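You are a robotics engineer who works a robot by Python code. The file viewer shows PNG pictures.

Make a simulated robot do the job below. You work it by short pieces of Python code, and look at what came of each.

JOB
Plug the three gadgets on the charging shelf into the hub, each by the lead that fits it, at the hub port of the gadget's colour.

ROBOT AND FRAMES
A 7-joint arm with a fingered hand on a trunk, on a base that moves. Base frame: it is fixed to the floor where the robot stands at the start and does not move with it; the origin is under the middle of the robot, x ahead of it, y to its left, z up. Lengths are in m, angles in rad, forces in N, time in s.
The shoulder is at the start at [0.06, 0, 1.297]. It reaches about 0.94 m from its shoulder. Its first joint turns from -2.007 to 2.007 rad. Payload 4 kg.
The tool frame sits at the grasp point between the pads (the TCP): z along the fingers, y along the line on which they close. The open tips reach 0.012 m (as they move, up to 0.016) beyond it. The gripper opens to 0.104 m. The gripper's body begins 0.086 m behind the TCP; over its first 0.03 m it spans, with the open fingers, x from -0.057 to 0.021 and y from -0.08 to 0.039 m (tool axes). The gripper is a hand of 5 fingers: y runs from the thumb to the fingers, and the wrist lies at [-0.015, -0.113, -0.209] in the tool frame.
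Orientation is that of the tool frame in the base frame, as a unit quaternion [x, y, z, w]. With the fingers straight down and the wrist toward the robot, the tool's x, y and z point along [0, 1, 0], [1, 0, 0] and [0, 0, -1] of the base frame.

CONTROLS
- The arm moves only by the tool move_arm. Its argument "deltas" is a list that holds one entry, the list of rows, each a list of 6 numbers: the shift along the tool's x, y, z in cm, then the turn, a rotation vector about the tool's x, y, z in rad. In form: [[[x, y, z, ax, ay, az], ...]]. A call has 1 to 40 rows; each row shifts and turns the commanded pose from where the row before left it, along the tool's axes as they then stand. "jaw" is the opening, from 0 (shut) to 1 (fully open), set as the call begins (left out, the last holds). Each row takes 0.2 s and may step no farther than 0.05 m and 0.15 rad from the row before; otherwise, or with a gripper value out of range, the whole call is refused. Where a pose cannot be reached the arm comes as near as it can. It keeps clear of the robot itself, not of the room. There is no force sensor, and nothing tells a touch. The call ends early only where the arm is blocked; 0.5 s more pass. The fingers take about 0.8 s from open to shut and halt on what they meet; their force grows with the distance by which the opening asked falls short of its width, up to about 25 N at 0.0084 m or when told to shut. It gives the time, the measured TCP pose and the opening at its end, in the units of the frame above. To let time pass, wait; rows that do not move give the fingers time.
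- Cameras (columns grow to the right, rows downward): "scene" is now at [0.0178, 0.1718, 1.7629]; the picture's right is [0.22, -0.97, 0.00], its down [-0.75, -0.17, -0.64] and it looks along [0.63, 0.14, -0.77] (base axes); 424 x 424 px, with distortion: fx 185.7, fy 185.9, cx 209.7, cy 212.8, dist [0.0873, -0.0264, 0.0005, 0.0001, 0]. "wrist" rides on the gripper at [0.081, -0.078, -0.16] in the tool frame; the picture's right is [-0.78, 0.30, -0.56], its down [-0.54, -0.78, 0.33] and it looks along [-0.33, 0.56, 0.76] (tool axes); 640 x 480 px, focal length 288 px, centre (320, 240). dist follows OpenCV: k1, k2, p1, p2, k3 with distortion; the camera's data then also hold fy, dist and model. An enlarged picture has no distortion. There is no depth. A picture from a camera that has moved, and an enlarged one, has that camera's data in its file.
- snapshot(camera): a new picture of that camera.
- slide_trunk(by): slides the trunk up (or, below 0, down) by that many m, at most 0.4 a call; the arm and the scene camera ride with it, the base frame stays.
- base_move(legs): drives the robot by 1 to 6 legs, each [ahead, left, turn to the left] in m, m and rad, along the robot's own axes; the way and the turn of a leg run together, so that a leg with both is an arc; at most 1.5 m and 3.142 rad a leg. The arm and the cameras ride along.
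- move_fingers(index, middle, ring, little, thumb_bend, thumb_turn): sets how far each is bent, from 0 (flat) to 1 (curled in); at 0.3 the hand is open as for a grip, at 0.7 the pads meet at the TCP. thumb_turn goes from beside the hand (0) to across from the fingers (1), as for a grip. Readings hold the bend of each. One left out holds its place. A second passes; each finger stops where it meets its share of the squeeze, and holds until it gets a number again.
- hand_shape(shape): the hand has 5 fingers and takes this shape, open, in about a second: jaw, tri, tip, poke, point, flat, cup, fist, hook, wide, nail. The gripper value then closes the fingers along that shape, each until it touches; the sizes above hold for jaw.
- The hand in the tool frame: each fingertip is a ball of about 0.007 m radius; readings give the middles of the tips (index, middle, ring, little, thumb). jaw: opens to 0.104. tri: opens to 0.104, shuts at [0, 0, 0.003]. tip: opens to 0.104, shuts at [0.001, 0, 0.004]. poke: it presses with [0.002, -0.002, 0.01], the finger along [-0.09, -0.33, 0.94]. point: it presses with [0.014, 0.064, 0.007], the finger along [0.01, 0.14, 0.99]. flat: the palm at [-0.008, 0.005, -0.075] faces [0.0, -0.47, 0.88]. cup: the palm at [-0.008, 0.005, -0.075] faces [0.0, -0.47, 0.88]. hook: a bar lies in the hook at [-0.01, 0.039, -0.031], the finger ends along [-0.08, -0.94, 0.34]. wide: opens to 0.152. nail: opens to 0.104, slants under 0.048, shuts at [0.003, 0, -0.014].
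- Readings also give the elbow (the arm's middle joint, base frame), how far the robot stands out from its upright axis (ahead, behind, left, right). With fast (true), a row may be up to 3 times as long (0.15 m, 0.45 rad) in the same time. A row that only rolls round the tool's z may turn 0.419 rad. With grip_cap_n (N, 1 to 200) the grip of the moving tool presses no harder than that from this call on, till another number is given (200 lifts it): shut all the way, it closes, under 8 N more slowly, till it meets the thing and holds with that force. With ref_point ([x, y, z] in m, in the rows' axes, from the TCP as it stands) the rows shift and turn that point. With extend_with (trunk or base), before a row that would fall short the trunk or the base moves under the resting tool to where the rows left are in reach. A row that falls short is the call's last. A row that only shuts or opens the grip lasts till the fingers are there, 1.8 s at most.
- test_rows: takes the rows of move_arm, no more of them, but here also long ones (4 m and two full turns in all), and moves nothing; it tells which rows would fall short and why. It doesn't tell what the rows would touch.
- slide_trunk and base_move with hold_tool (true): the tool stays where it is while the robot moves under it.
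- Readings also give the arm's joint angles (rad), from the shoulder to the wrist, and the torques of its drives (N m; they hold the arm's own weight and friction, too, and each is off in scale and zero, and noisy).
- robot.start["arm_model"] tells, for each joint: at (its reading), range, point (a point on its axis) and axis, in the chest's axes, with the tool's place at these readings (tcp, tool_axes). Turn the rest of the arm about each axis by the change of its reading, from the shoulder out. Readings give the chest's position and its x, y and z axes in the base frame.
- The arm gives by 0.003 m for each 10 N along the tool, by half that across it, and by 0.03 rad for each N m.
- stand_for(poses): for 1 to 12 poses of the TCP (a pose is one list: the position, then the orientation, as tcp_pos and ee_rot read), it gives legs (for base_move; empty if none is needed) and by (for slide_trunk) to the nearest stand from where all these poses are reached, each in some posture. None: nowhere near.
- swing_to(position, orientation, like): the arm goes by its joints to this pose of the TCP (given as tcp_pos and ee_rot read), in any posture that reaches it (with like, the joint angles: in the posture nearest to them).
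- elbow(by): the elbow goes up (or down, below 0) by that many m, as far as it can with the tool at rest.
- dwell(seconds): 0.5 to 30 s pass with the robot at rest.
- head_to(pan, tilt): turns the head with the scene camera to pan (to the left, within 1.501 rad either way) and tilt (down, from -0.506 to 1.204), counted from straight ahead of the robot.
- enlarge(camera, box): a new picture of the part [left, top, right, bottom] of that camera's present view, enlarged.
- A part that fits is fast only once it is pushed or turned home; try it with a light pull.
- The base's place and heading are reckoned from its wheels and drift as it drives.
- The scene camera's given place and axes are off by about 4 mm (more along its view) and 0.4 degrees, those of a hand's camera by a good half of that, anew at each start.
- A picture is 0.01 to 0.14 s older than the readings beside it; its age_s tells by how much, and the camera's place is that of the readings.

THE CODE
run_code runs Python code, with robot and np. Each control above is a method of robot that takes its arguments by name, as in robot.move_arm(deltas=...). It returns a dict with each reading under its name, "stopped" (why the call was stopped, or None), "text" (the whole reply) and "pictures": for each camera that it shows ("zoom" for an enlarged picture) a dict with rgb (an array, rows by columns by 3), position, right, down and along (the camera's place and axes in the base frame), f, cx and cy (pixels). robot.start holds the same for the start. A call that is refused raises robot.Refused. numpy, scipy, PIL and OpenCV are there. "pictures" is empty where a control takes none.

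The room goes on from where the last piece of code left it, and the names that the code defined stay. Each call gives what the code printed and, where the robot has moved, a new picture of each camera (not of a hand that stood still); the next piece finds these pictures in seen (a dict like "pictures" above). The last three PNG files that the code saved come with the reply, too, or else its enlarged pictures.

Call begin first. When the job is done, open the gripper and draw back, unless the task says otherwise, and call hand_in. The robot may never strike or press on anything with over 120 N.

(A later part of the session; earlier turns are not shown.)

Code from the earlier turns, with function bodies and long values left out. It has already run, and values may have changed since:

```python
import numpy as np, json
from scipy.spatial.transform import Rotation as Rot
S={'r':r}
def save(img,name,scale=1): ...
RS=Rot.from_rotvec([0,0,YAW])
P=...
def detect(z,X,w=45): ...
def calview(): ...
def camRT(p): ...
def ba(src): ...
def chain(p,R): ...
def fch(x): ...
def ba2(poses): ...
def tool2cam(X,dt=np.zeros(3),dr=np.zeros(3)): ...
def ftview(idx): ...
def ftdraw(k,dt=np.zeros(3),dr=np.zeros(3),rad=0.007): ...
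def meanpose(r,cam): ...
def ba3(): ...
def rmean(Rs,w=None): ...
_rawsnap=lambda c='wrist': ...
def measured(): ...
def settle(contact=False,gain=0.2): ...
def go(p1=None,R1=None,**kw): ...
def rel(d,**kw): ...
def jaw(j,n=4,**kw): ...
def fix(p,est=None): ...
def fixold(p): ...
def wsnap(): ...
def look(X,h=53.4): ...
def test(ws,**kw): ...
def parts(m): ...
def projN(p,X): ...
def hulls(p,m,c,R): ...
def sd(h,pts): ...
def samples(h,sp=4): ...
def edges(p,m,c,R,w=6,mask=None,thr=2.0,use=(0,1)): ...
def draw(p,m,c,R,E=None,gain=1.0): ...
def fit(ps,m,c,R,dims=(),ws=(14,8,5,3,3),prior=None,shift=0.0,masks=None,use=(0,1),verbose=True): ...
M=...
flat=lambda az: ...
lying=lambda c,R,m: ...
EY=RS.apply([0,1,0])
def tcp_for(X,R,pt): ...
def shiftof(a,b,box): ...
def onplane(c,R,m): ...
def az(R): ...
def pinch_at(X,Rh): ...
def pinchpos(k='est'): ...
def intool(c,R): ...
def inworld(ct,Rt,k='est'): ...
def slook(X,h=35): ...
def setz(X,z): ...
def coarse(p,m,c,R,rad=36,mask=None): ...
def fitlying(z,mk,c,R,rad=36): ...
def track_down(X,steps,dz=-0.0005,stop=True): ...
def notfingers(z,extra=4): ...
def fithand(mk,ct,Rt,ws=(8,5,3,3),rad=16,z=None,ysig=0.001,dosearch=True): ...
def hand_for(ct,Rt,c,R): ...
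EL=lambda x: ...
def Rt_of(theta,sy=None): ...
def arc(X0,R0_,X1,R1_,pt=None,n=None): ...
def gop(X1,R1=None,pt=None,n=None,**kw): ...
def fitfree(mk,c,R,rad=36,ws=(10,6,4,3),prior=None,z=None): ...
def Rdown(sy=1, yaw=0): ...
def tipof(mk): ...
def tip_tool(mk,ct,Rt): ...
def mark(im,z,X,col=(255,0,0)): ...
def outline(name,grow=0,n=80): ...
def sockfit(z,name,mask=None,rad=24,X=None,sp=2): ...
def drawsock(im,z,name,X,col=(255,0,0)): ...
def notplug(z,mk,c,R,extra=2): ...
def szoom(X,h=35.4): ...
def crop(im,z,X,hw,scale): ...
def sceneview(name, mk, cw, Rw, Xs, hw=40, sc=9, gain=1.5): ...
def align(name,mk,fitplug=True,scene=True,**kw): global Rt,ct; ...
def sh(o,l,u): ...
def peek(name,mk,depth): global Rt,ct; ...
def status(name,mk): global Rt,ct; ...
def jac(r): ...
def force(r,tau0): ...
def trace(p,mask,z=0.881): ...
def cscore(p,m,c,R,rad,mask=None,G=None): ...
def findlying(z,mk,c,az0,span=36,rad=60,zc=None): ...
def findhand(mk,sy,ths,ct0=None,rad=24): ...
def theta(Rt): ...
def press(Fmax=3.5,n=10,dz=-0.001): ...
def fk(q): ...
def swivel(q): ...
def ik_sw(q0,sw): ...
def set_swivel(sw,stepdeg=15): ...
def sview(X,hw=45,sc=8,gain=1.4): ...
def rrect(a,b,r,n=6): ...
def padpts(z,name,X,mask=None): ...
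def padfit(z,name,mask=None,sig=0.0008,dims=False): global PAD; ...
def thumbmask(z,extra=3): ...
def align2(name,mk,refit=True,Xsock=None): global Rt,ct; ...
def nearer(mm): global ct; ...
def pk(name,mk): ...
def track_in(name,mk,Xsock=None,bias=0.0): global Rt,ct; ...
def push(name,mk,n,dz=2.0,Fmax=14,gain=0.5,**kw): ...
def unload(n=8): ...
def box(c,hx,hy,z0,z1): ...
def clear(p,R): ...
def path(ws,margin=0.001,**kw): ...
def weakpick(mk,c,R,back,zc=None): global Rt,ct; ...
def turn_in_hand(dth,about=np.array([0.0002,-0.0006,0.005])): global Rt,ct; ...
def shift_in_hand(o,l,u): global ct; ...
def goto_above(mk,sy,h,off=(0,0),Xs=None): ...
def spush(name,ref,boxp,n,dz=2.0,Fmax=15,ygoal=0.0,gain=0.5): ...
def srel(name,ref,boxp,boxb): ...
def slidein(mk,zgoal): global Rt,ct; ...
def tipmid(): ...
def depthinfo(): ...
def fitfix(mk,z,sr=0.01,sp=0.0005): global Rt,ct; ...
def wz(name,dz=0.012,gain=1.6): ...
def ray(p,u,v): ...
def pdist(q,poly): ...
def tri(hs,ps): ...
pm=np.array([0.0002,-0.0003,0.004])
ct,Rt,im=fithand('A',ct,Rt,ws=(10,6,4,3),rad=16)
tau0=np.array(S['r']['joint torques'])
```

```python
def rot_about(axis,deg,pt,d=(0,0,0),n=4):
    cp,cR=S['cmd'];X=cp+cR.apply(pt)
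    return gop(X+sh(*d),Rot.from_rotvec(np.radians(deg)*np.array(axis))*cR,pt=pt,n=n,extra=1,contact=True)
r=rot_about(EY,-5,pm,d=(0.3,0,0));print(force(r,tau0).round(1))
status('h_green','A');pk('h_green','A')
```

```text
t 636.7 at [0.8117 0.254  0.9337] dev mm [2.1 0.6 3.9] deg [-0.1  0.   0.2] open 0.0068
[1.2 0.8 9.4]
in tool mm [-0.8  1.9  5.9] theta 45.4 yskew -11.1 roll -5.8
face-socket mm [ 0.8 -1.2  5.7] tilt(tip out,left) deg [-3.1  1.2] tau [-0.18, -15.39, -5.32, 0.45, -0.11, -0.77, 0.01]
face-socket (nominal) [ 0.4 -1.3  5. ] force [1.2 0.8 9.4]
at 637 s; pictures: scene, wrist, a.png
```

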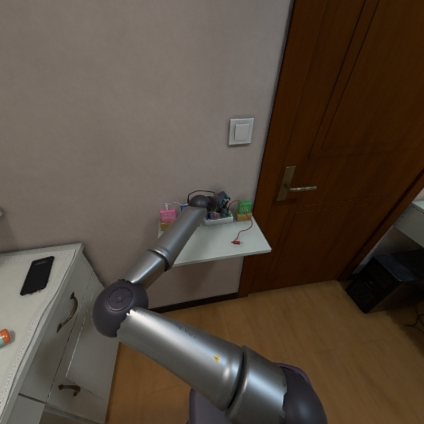

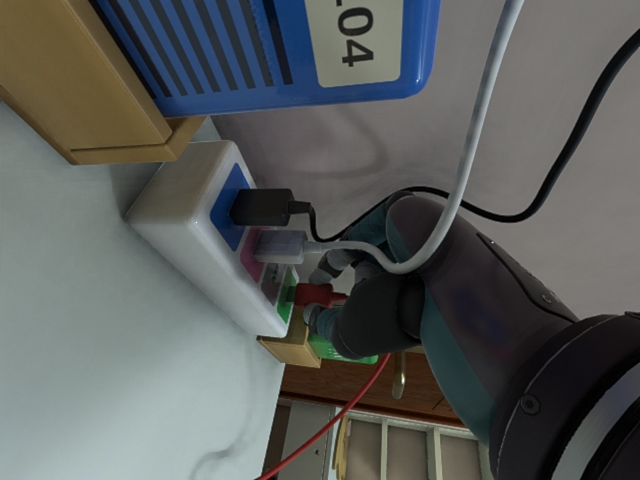

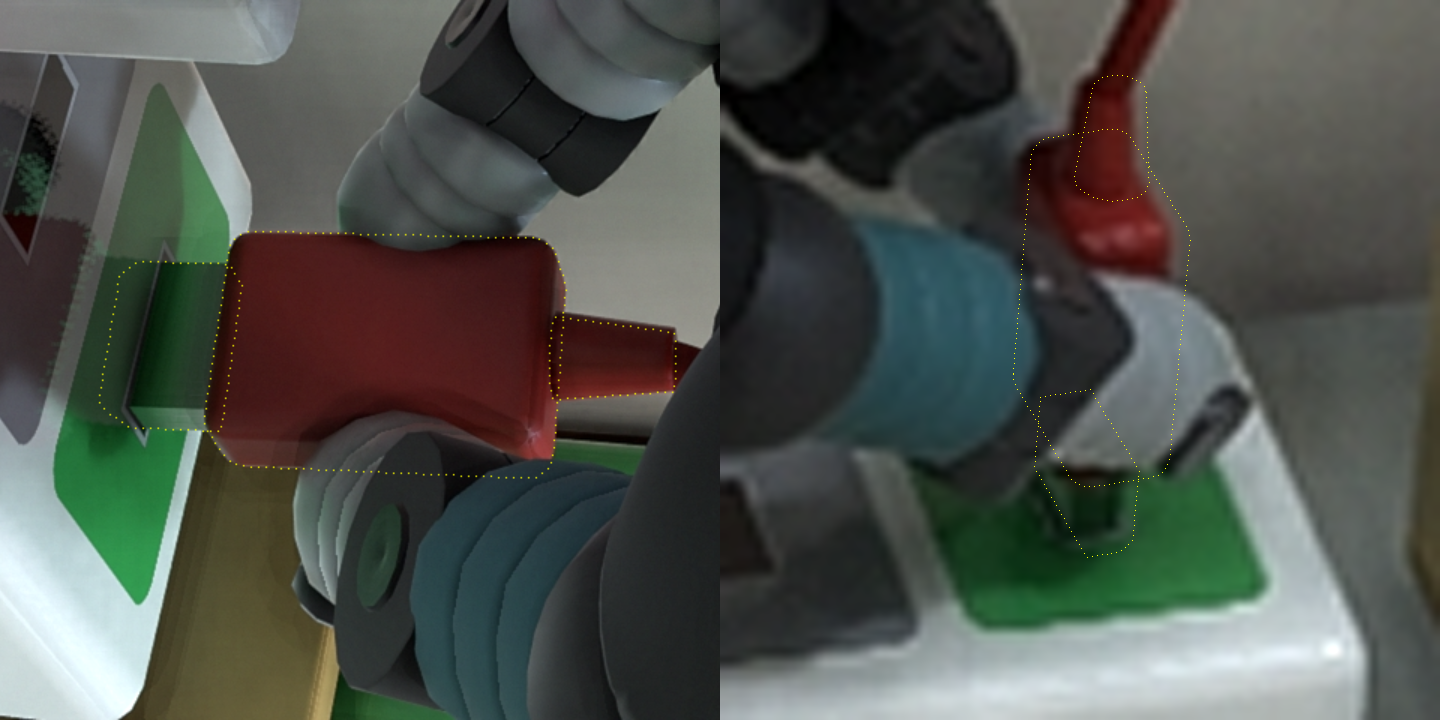

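```python
r=rot_about(EY,-3,pm,d=(-0.5,0,0),n=3);print(force(r,tau0).round(1))
status('h_green','A')
for k in range(2):
    r=rel(sh(-0.3,0,-1.3),step=0.001,extra=1,contact=True);F=force(r,tau0);print(F.round(1))
    status('h_green','A')
    if F[2]>13: break
pk('h_green','A')
```

```text
t 637.7 at [0.8104 0.2543 0.9333] dev mm [1.5 1.  3.5] deg [-0.1 -0.3  0. ] open 0.0068
[0.7 1.4 8.8]
in tool mm [-0.9  2.   5.8] theta 45.1 yskew -12.4 roll -5.5
face-socket mm [ 0.2 -0.9  5.5] tilt(tip out,left) deg [-1.2  1. ] tau [0.31, -16.14, -5.51, 0.45, -0.16, -0.63, -0.06]
t 638.4 at [0.8102 0.2544 0.9331] dev mm [1.6 1.1 4.6] deg [-0.1 -0.4 -0. ] open 0.0069
[-0.1  1.7 11.3]
in tool mm [-1.   2.1  5.6] theta 45.3 yskew -12.4 roll -5.9
face-socket mm [ 0.1 -0.8  5.6] tilt(tip out,left) deg [-1.   1.1] tau [0.29, -14.59, -4.81, 0.72, -0.06, -0.98, 0.07]
t 639.1 at [0.8098 0.255  0.9337] dev mm [1.5 1.7 6.5] deg [-0.2 -0.5 -0. ] open 0.0069
[-1.2  2.5 13.5]
in tool mm [-1.3  2.2  5.4] theta 45.1 yskew -12.5 roll -6.0
face-socket mm [-0.2 -0.2  6.5] tilt(tip out,left) deg [-1.   0.8] tau [0.96, -14.3, -3.83, 0.63, -0.01, -1.24, 0.08]
face-socket (nominal) [-0.6 -0.2  5.9] force [-1.2  2.5 13.5]
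at 639 s; pictures: scene, wrist, a.png
```

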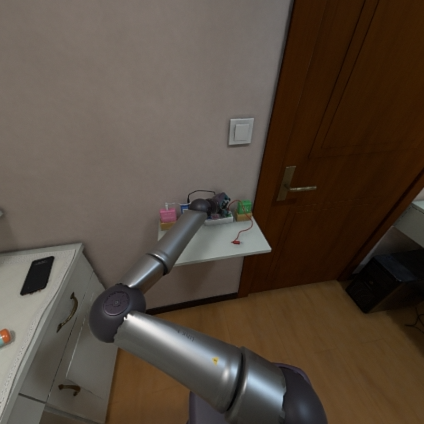

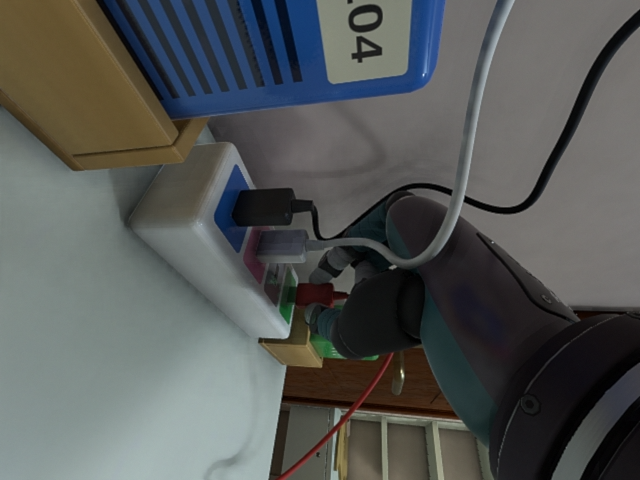

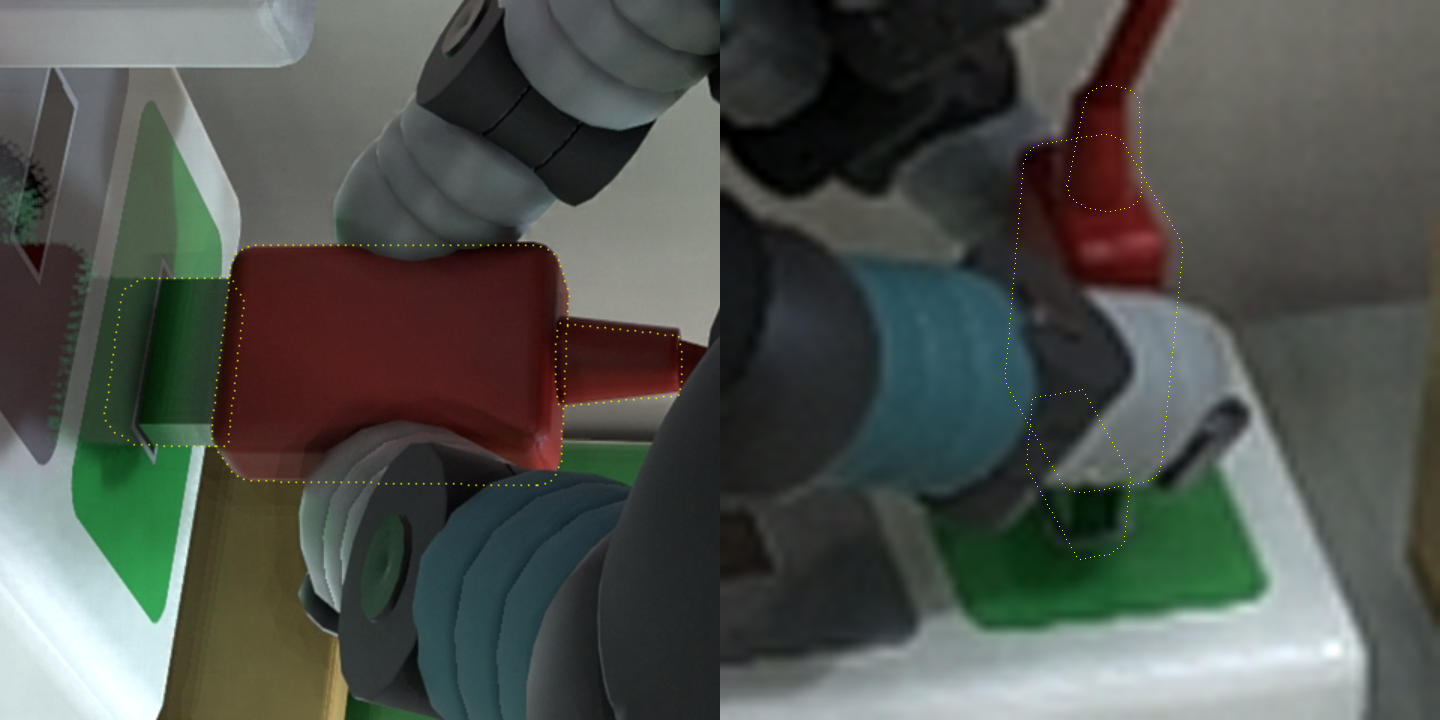

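```python
unload()
status('h_green','A');print(S['r']['fingertips'][0],S['r']['fingertips'][4])
z=look(P['h_green']+[0,0,0.004],25);save(np.clip(z['rgb']*1.5,0,255).astype(np.uint8),'b.png',1.5)
pk('h_green','A')
```

```text
t 640.2 at [0.8094 0.2548 0.933 ] dev mm [1.  1.5 2.8] deg [-0.1 -0.3 -0. ] open 0.0069
unloaded [-2.9  1.3 -0.3] [1.2 0.1 0.5]
in tool mm [-2.2  1.3  4.8] theta 56.0 yskew -9.7 roll -7.9
face-socket mm [-1.3  0.4  9.9] tilt(tip out,left) deg [ 1.2 11.7] tau [0.22, -18.75, -10.61, -2.38, -0.19, 1.57, -0.06]
[-0.0004, 0.0146, 0.0051] [-0.0015, -0.0131, 0.0028]
face-socket (nominal) [-1.7  0.4  9.3] force [-2.9  1.3 -0.3]
at 643 s; pictures: scene, wrist, b.png, a.png
```

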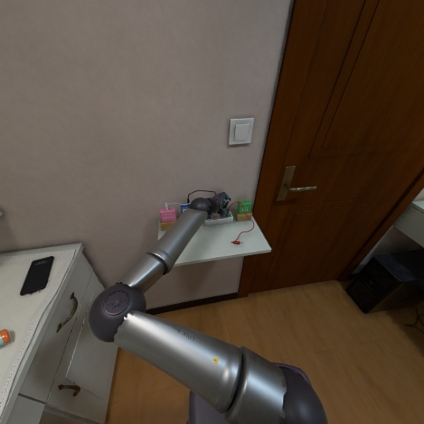

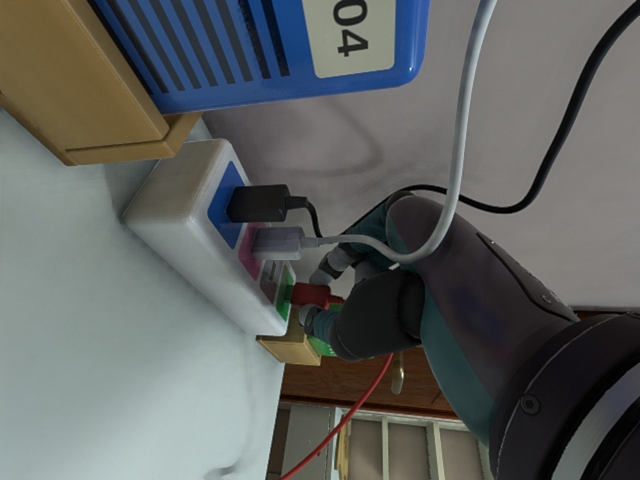

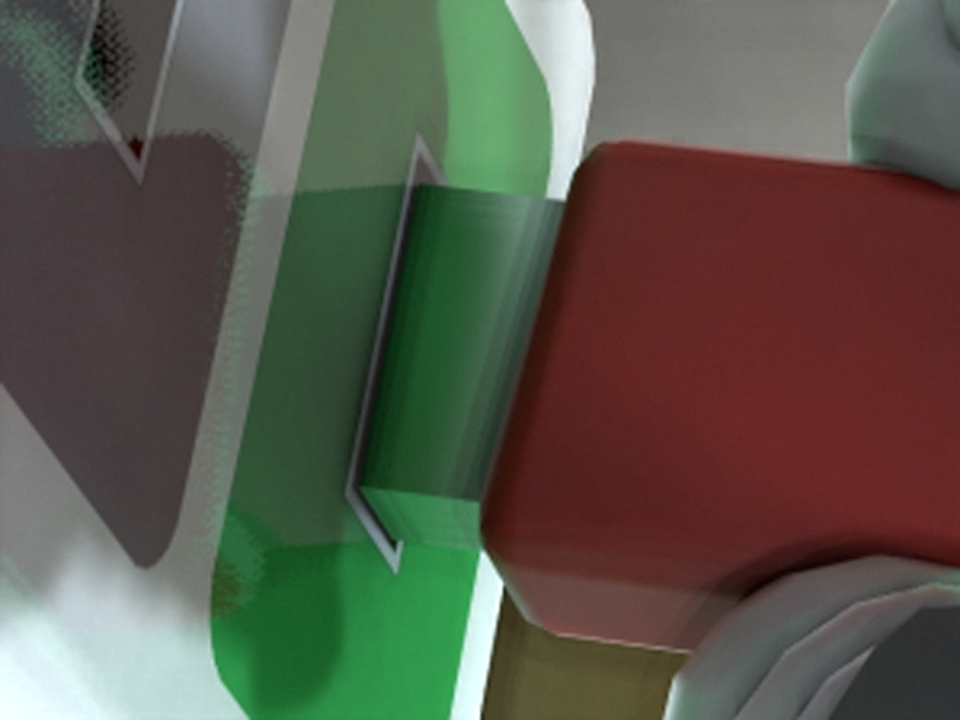

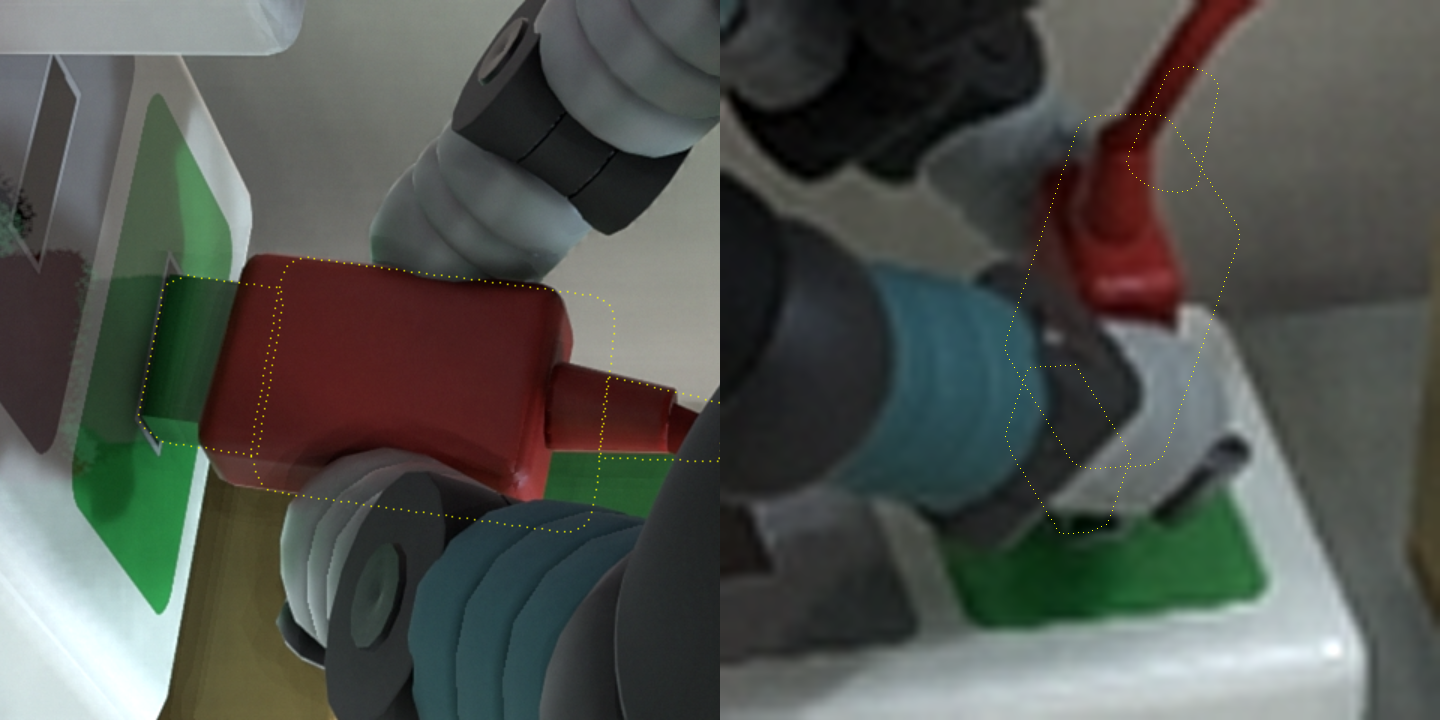

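```python
def stat2(name,mk,show=True):
    global ct,Rt
    z=look(P[name]+[0,0,0.014]);c0,R0_=inworld(ct,Rt);mf=notfingers(z);Lh=M[mk]['L']/2
    tp,tR=z['tool'];X0=P[name]
    def pr(c,R,m):
        a=R.apply([1,0,0]);f=c+a*Lh;t=f+a*(X0[2]-f[2])/a[2]
        return np.r_[(t-X0)[1]/0.0007,(R*Rdown(S['sy']).inv()).as_rotvec()[2]/0.03,(a@EY)/0.04]
    cc=coarse(z,M[mk],c0,R0_,14,mf)
    m,c,R,ims=fit([z],M[mk],cc,R0_,prior=pr,ws=(12,8,5,3,3),masks=[mf],use=(0,2),verbose=False);ct,Rt=intool(c,R)
    a=R.apply([1,0,0]);face=c+a*Lh
    print('face-socket',(RS.inv().apply(face-X0)*1000).round(1),'tilt tip(out,left)',np.degrees(RS.inv().apply(a)[:2]).round(1),'F',force(S['r'],tau0).round(1),'in tool',(ct*1000).round(1))
    S['imw']=ims[0];return RS.inv().apply(face-X0)*1000,np.degrees(RS.inv().apply(a)[:2])
S['sy']=1
R=Rot.from_rotvec(np.radians(-4)*EY)*Rdown(1);c=P['h_green']+[0,0,0.005]-R.apply([0.013,0,0]);ct,Rt=intool(c,R)
stat2('h_green','A');save(S['imw'],'a.png',1.5)
```

```text
face-socket [-0.3 -0.7  6.2] tilt tip(out,left) [5.3 1.9] F [-2.9  1.3 -0.3] in tool [1.  0.6 6.5]
at 643 s; pictures: a.png
```

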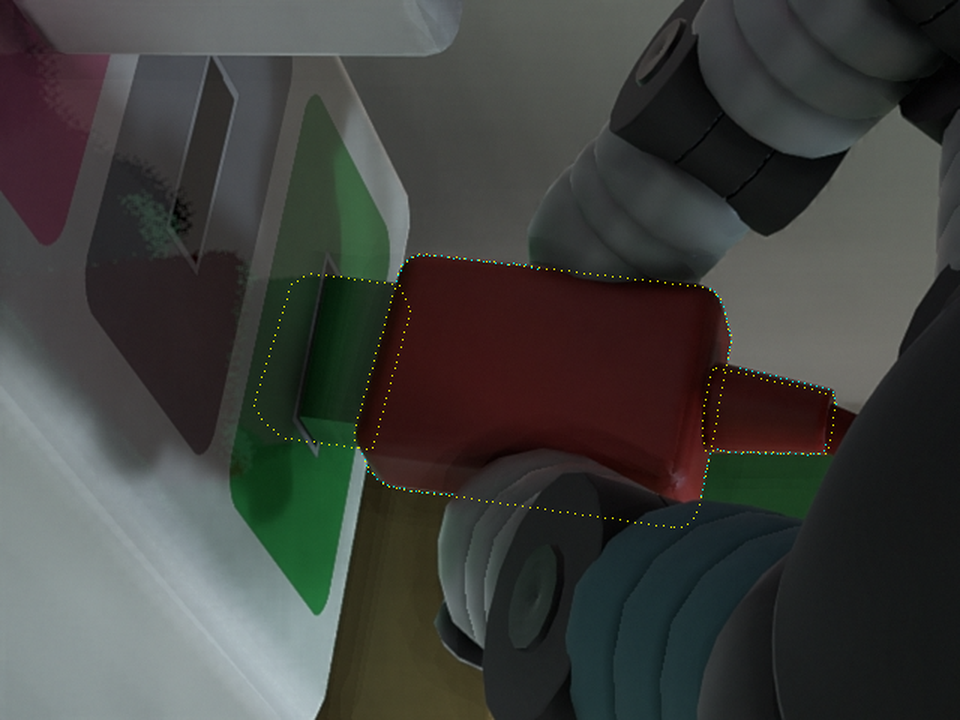

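```python
for k in range(5):
    r=rel(sh(0,0,-2),step=0.001,extra=1,contact=True,quiet=True)
    f,t=stat2('h_green','A');print('   dev',(S['dev']*1000).round(1))
    if force(r,tau0)[2]>12.5: break
pk('h_green','A')
```

```text
face-socket [ 0.5 -0.5  5.8] tilt tip(out,left) [6.2 1.7] F [-3.8  1.3  3.9] in tool [0.7 0.5 6.4]
   dev [1.9 0.5 1.8]
face-socket [-0.7 -0.3  5.8] tilt tip(out,left) [2.6 0.6] F [-2.7  3.   6.9] in tool [-0.8  1.8  6. ]
   dev [0.5 1.6 2.3]
t 645.7 at [0.81   0.2544 0.9322] dev mm [1.6 1.  2.8] deg [-0.1 -0.3 -0. ] open 0.0056
face-socket [ 0.  -0.7  4.9] tilt tip(out,left) [1.6 1.4] F [-2.   2.7  9.5] in tool [-1.2  1.8  5.4]
   dev [1.6 1.  2.8]
t 646.6 at [0.8101 0.2556 0.9317] dev mm [1.8 2.3 4.2] deg [-0.1 -0.3 -0. ] open 0.0056
face-socket [0.1 0.1 4.8] tilt tip(out,left) [0.3 1. ] F [-1.5  2.5 10.9] in tool [-1.8  2.   5.4]
   dev [1.8 2.3 4.2]
t 647.9 at [0.8097 0.2565 0.9306] dev mm [1.4 3.2 5.1] deg [-0.1 -0.4 -0. ] open 0.0056
face-socket [-0.2  0.3  4.4] tilt tip(out,left) [-1.2  0.4] F [-0.5  2.3 13.9] in tool [-2.5  2.5  5.3]
   dev [1.4 3.2 5.1]
face-socket (nominal) [-0.6  0.3  3.8] force [-0.5  2.3 13.9]
at 648 s; pictures: scene, wrist, a.png
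```

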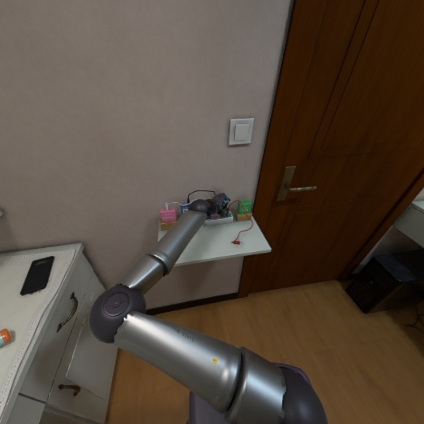

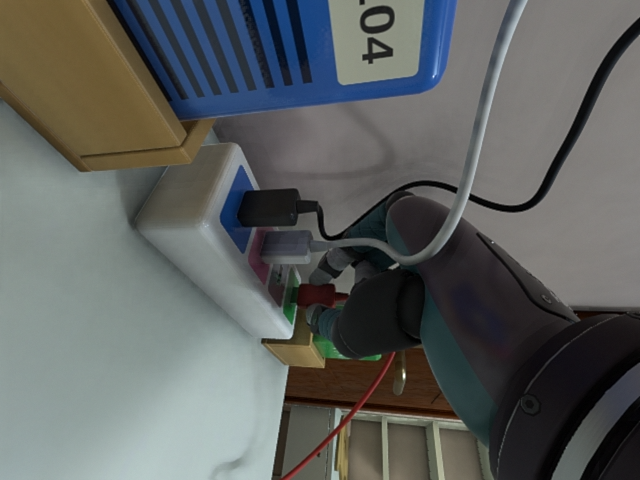

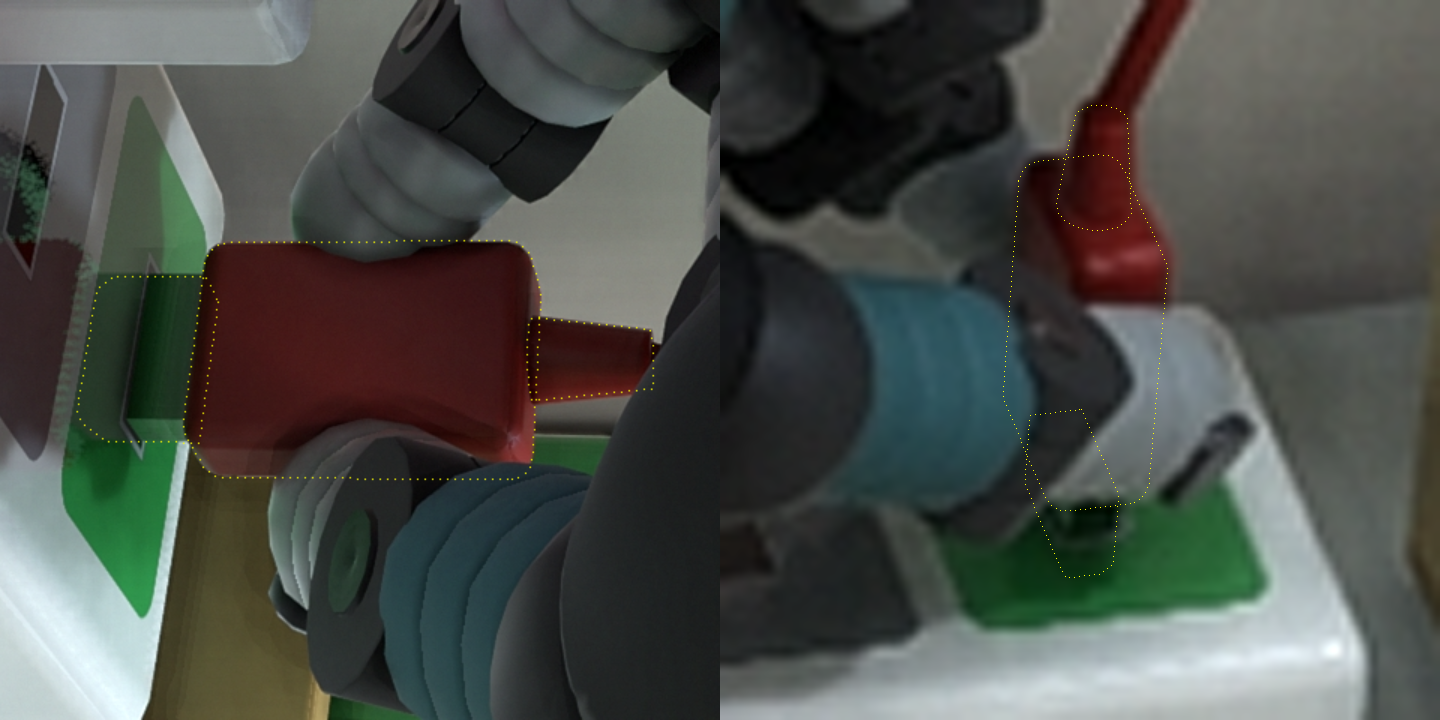

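```python
for k in range(3):
    r=rel(sh(0.2,0.9,0),step=0.001,extra=1,contact=True,quiet=True)
    f,t=stat2('h_green','A');print('   dev',(S['dev']*1000).round(1))
    if force(r,tau0)[1]<0: break
pk('h_green','A')
```

```text
t 648.4 at [0.8096 0.2566 0.9306] dev mm [1.1 2.3 5.1] deg [-0.1 -0.4 -0. ] open 0.0055
face-socket [-0.4  0.4  4.4] tilt tip(out,left) [-1.2  0.2] F [-0.6  2.3 14. ] in tool [-2.5  2.5  5.3]
   dev [1.1 2.3 5.1]
t 648.9 at [0.8102 0.2566 0.9309] dev mm [1.5 1.5 5.4] deg [-0.2 -0.4  0. ] open 0.0055
face-socket [-0.1  0.2  4.9] tilt tip(out,left) [-2.  -0.3] F [-1.1  1.2 13.9] in tool [-2.7  2.4  5.2]
   dev [1.5 1.5 5.4]
t 649.4 at [0.8101 0.2573 0.9302] dev mm [1.4 1.3 4.7] deg [-0.3 -0.4  0. ] open 0.0055
face-socket [0.3 0.2 4.4] tilt tip(out,left) [-2.1 -0.8] F [-0.4  0.3 13.8] in tool [-3.2  2.8  5.6]
   dev [1.4 1.3 4.7]
face-socket (nominal) [-0.1  0.1  3.8] force [-0.4  0.3 13.8]
at 650 s; pictures: scene, wrist, a.png
```

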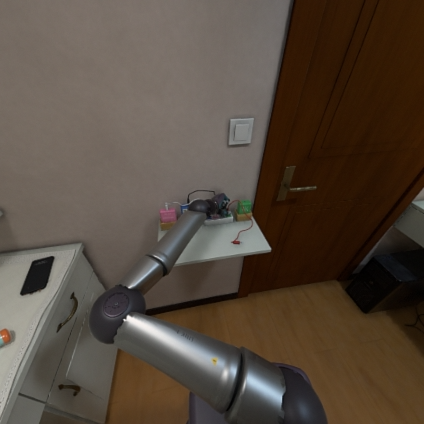

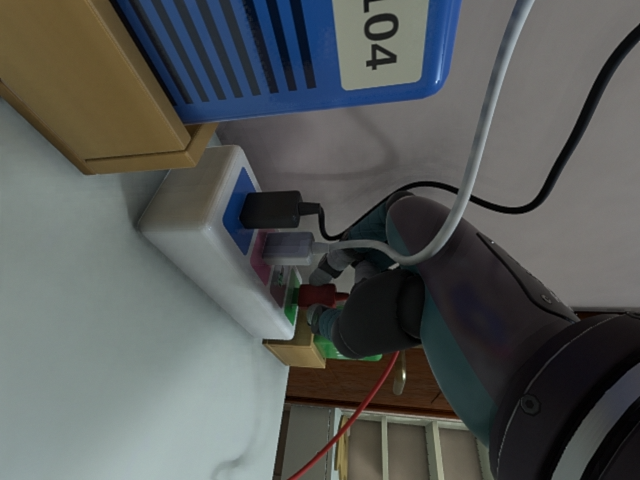

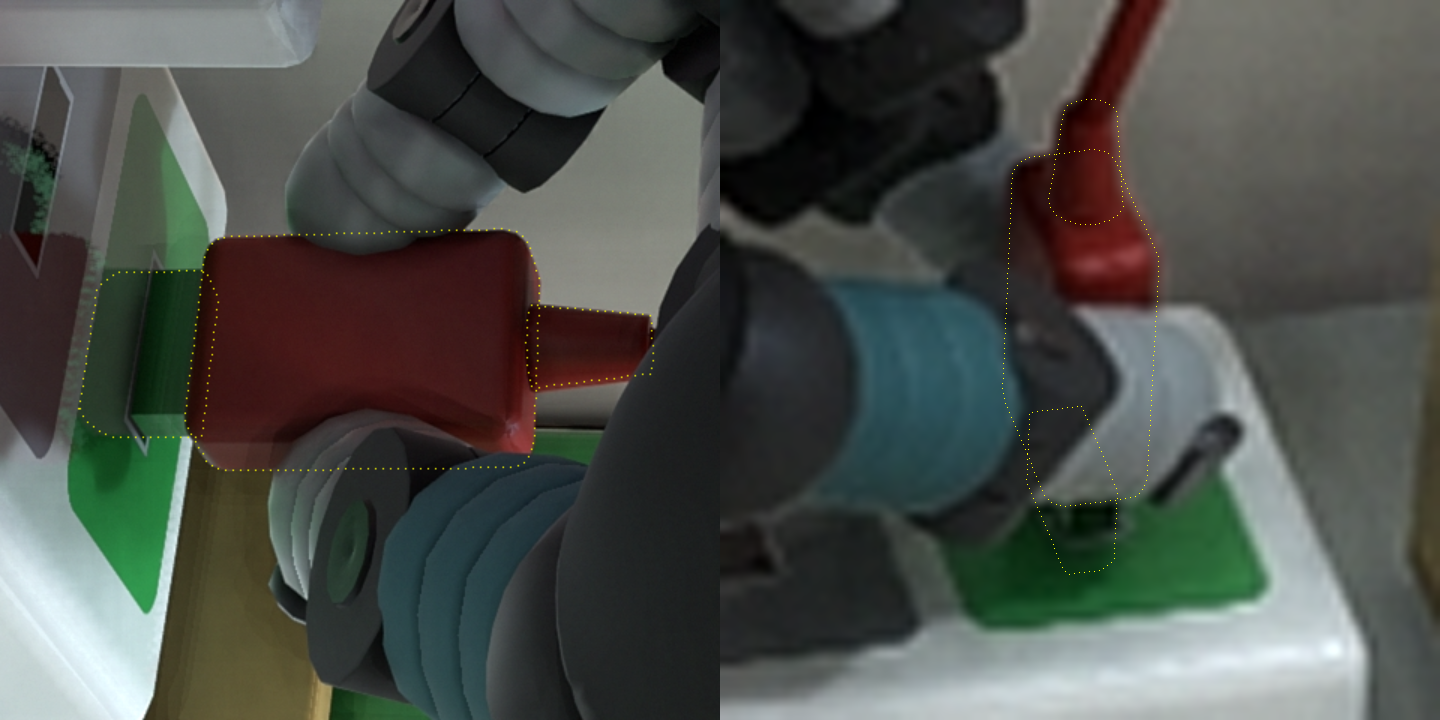

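```python
r=jaw(0.0,4,grip_cap_n=30);print(r['opening'])
for k,o in enumerate([-1.0,-0.6,0.8,-0.8]):
    r=rel(sh(o,0,-1.0),step=0.001,extra=1,contact=True,quiet=True)
    f,t=stat2('h_green','A');print('   dev',(S['dev']*1000).round(1))
    if force(r,tau0)[2]>18 or f[2]<1.5: break
pk('h_green','A')
```

```text
0.0052
t 651.2 at [0.8103 0.2567 0.9292] dev mm [2.5 0.7 4.7] deg [-0.2 -0.5 -0. ] open 0.0052
face-socket [ 0.5 -0.2  4. ] tilt tip(out,left) [-2.8 -0.7] F [ 0.2  0.9 13.8] in tool [-3.4  3.1  5. ]
   dev [2.5 0.7 4.7]
t 652.2 at [0.8096 0.2566 0.9283] dev mm [2.4 0.7 4.8] deg [-0.3 -0.6 -0.1] open 0.0052
face-socket [-0.2 -0.4  4. ] tilt tip(out,left) [-2.7 -1.2] F [ 0.9  0.4 14.2] in tool [-4.   3.3  4.4]
   dev [2.4 0.7 4.8]
t 652.9 at [0.8094 0.2564 0.9281] dev mm [1.5 0.4 5.6] deg [-0.3 -0.6 -0.1] open 0.0052
face-socket [-0.3 -0.3  3.9] tilt tip(out,left) [-2.6 -1.2] F [-0.   1.6 15.8] in tool [-4.   3.4  4.2]
   dev [1.5 0.4 5.6]
t 653.6 at [0.81   0.2569 0.9278] dev mm [2.8 0.9 6.3] deg [-0.3 -0.6 -0. ] open 0.0052
face-socket [ 0.5 -0.3  4.1] tilt tip(out,left) [-3.1 -0.7] F [ 0.2  1.2 15.8] in tool [-4.6  3.8  4.2]
   dev [2.8 0.9 6.3]
face-socket (nominal) [ 0.1 -0.3  3.4] force [ 0.2  1.2 15.8]
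at 654 s; pictures: scene, wrist, a.png
```

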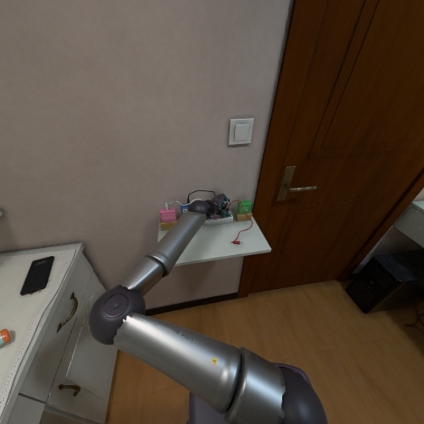

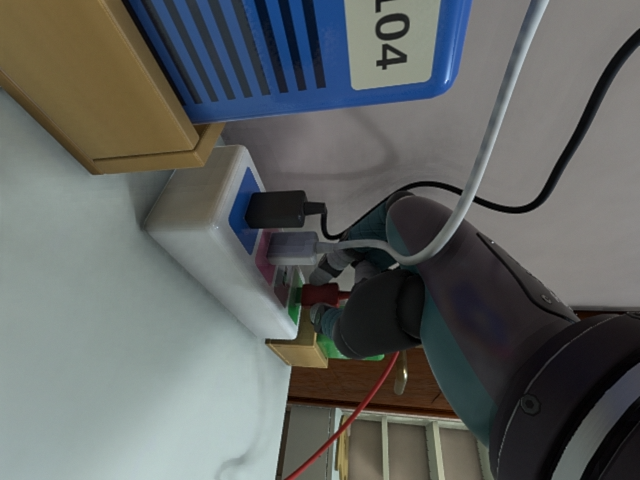

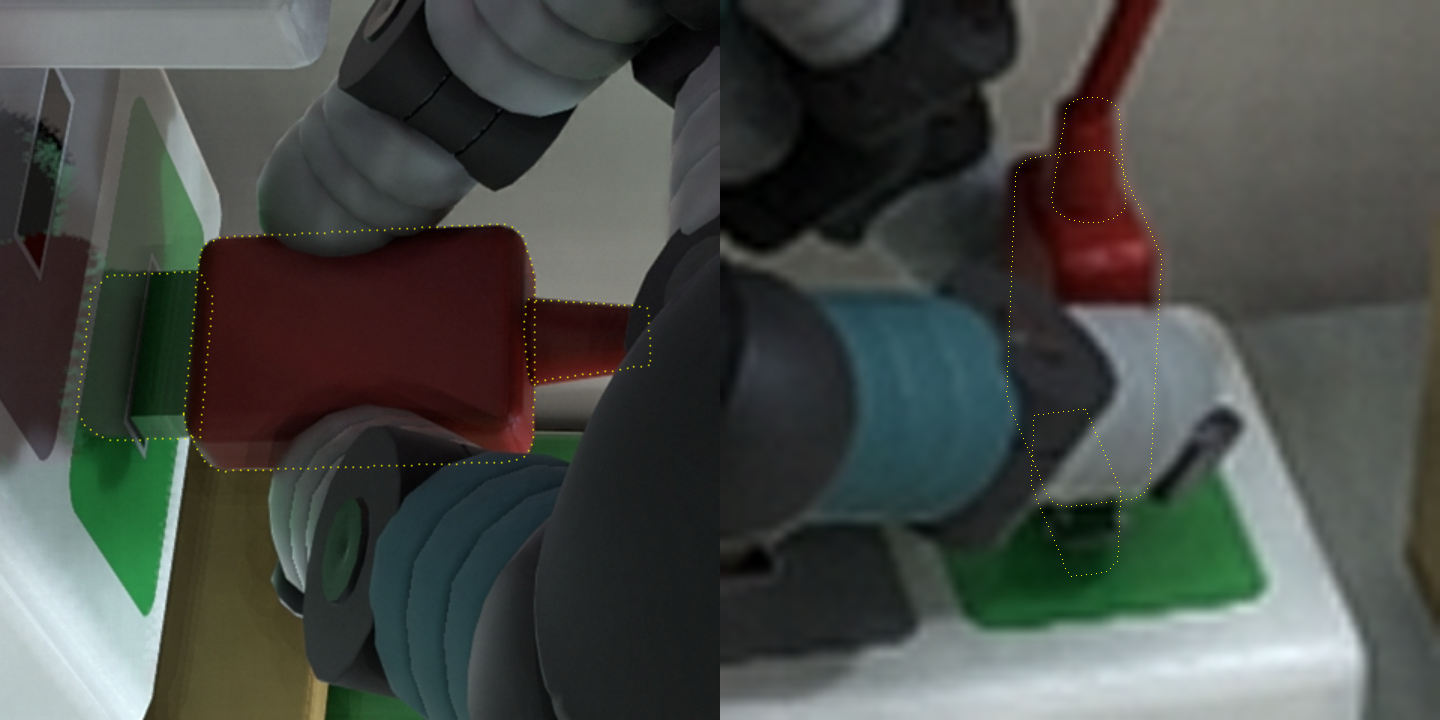

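```python
for k in range(3):
    r=rot_about(EY,-2.5,pm,d=(-0.9,0,0),n=2)
    f,t=stat2('h_green','A');print('   dev',(S['dev']*1000).round(1))
    if f[2]<2.0 or t[0]>1.5 or abs(force(r,tau0)[0])>6: break
pk('h_green','A')
```

```text
t 654.5 at [0.8082 0.2567 0.927 ] dev mm [2.1 0.7 5.5] deg [-0.3 -0.4 -0.1] open 0.0053
face-socket [-0.6 -0.3  3.8] tilt tip(out,left) [-2.6 -0.4] F [ 1.6  1.5 15.3] in tool [-4.7  4.4  4. ]
   dev [2.1 0.7 5.5]
t 655.3 at [0.8074 0.2576 0.9263] dev mm [2.3 1.8 4.8] deg [-0.4 -0.5 -0.1] open 0.0059
face-socket [-0.2  0.2  3.4] tilt tip(out,left) [-0.6 -1.8] F [ 1.9  1.2 13.3] in tool [-4.8  5.3  4.2]
   dev [2.3 1.8 4.8]
t 656.3 at [0.8072 0.2576 0.9267] dev mm [3.1 1.8 5.2] deg [-0.3 -0.5 -0.1] open 0.006
face-socket [0.2 0.4 4.3] tilt tip(out,left) [ 0.5 -1.6] F [ 1.5  2.  13.4] in tool [-4.7  5.8  4. ]
   dev [3.1 1.8 5.2]
face-socket (nominal) [-0.2  0.4  3.7] force [ 1.5  2.  13.4]
at 656 s; pictures: scene, wrist, a.png
```

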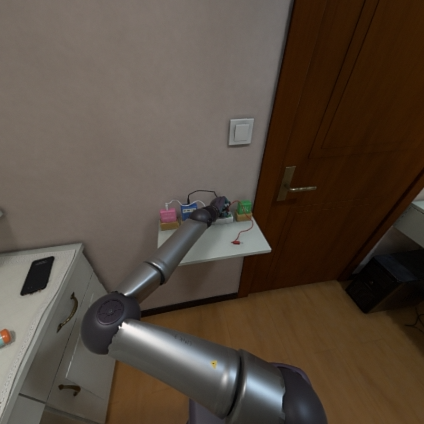

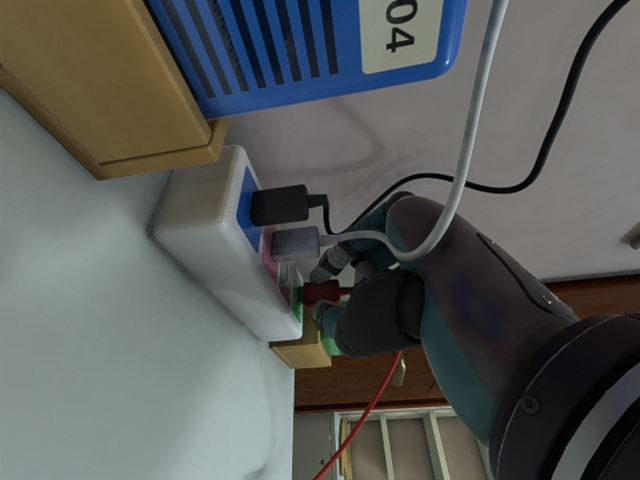

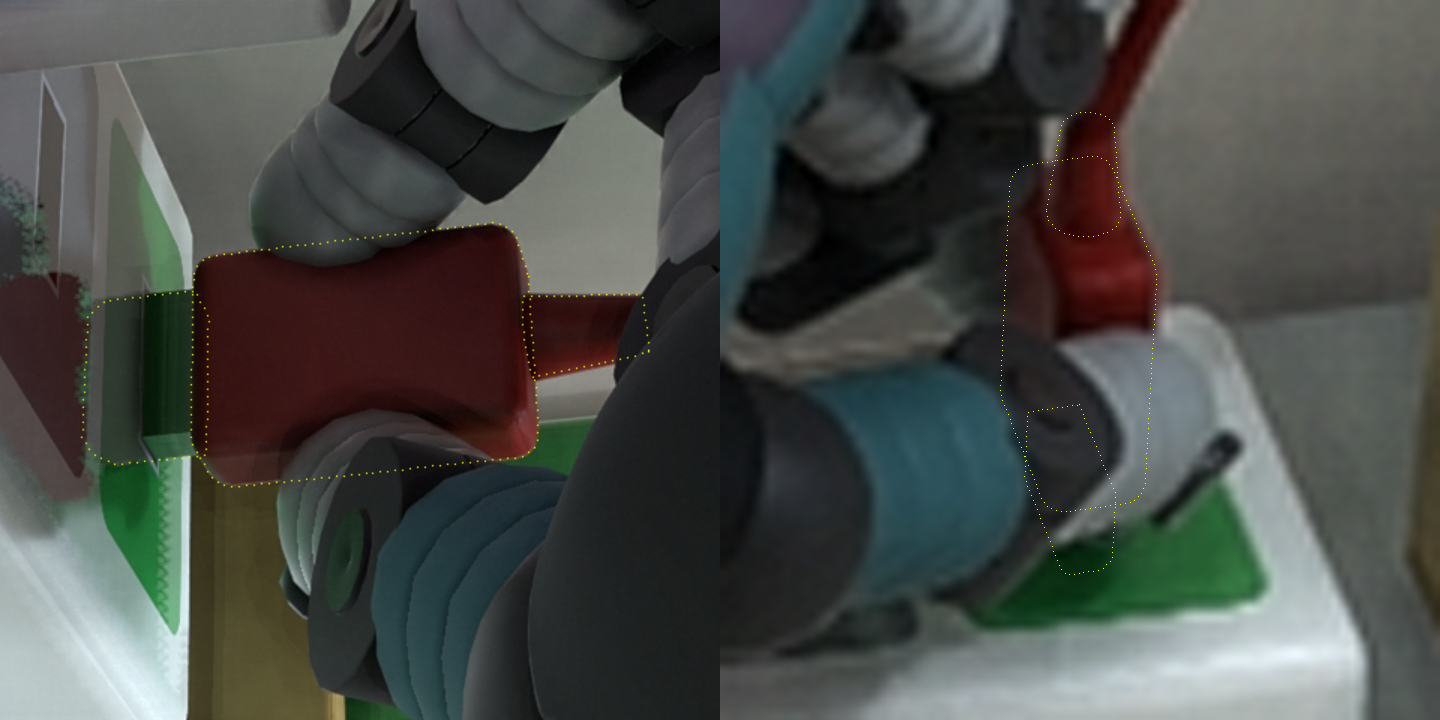

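```python
for k in range(3):
    r=rel(sh(-0.5,0.3,-1.3),step=0.001,extra=1,contact=True,quiet=True)
    f,t=stat2('h_green','A');print('   dev',(S['dev']*1000).round(1))
    if force(r,tau0)[2]>18 or f[2]<1.5: break
pk('h_green','A')
```

```text
t 656.9 at [0.8062 0.2572 0.9266] dev mm [2.7 1.1 6.4] deg [-0.2 -0.8 -0.1] open 0.006
face-socket [-0.2  0.   4.6] tilt tip(out,left) [ 0.7 -1.3] F [ 0.9  2.1 15.3] in tool [-4.9  6.4  3.9]
   dev [2.7 1.1 6.4]
t 657.6 at [0.8058 0.2575 0.9255] dev mm [2.7 1.2 6.7] deg [-0.3 -0.8 -0.1] open 0.0062
face-socket [-0.  -0.   3.9] tilt tip(out,left) [ 0.3 -1.3] F [ 0.7  1.9 16.1] in tool [-5.3  7.3  4.2]
   dev [2.7 1.2 6.7]
t 658.3 at [0.8057 0.2575 0.9244] dev mm [3.1 0.9 6.9] deg [-0.2 -0.8 -0.1] open 0.0063
face-socket [ 0.3 -0.1  3.7] tilt tip(out,left) [ 0.4 -1.4] F [ 1.2  1.6 16.8] in tool [-5.8  7.9  3.6]
   dev [3.1 0.9 6.9]
face-socket (nominal) [-0.1 -0.2  3.1] force [ 1.2  1.6 16.8]
at 658 s; pictures: scene, wrist, a.png
```

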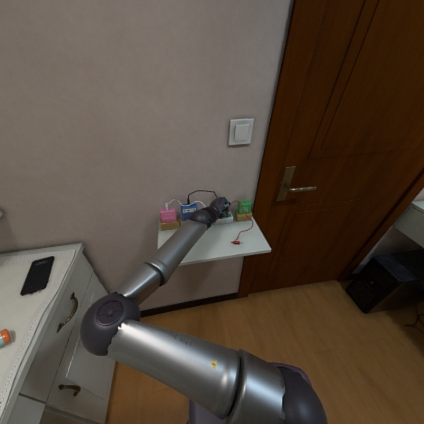

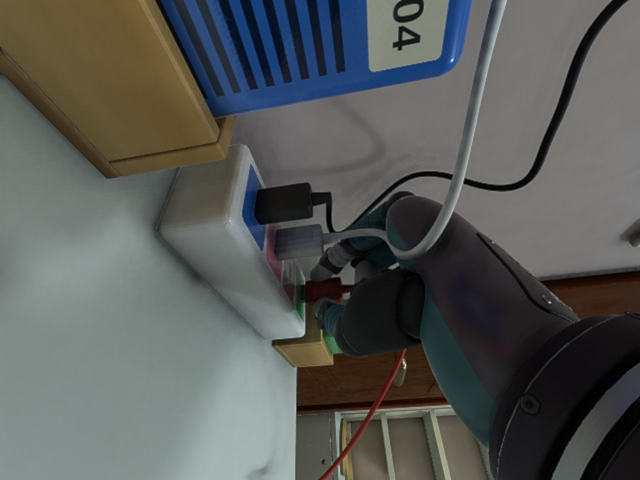

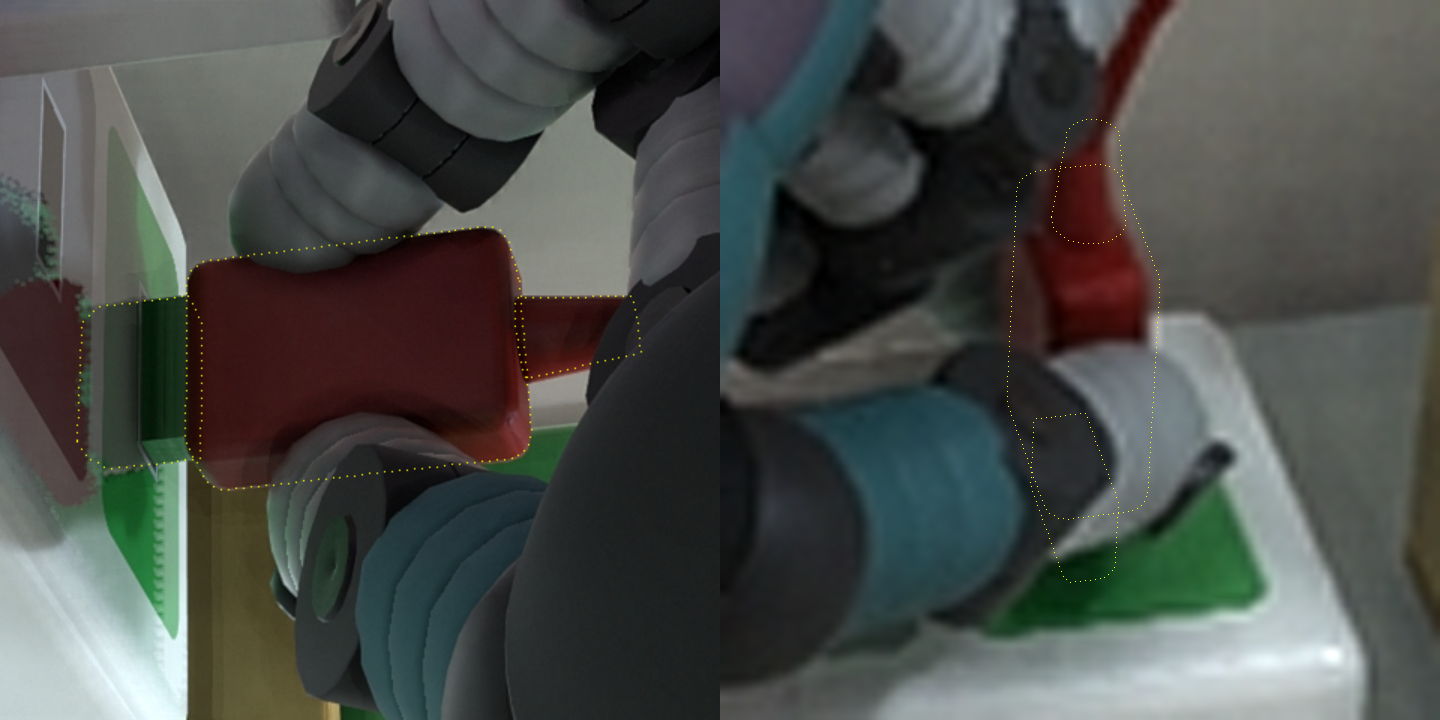

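```python
unload()
f,t=stat2('h_green','A')
r=jaw(0.0,4,grip_cap_n=3);f,t=stat2('h_green','A');i1=S['imw']
r=jaw(0.25,6);f,t=stat2('h_green','A');i2=S['imw']
save(np.clip(np.hstack([i1,i2])*1.5,0,255).astype(np.uint8),'b.png',1.2)
pk('h_green','A')
```

```text
t 659.4 at [0.8056 0.2579 0.9245] dev mm [3.  1.3 4. ] deg [-0.2 -0.6 -0.1] open 0.0063
t 660.5 at [0.8049 0.2576 0.9253] dev mm [2.3 1.  1.7] deg [-0.  -0.5 -0.1] open 0.0063
unloaded [ 3.6 -0.8  0.7] [ 1.9  0.6 -0.9]
face-socket [-0.7  0.2  4.6] tilt tip(out,left) [ 2.3 -2.5] F [ 3.6 -0.8  0.7] in tool [-3.8  7.   4.4]
face-socket [-2.4  0.4  4.2] tilt tip(out,left) [ 4.2 -0.9] F [-4.2  1.7  6.5] in tool [-4.1  4.9  4.4]
face-socket [-2.2  0.   5.8] tilt tip(out,left) [ 3.3 -0.1] F [-5.7  2.2  2.5] in tool [-5.5  5.8  3.8]
face-socket (nominal) [-2.6 -0.   5.1] force [-5.7  2.2  2.5]
at 666 s; pictures: scene, wrist, b.png, a.png
```

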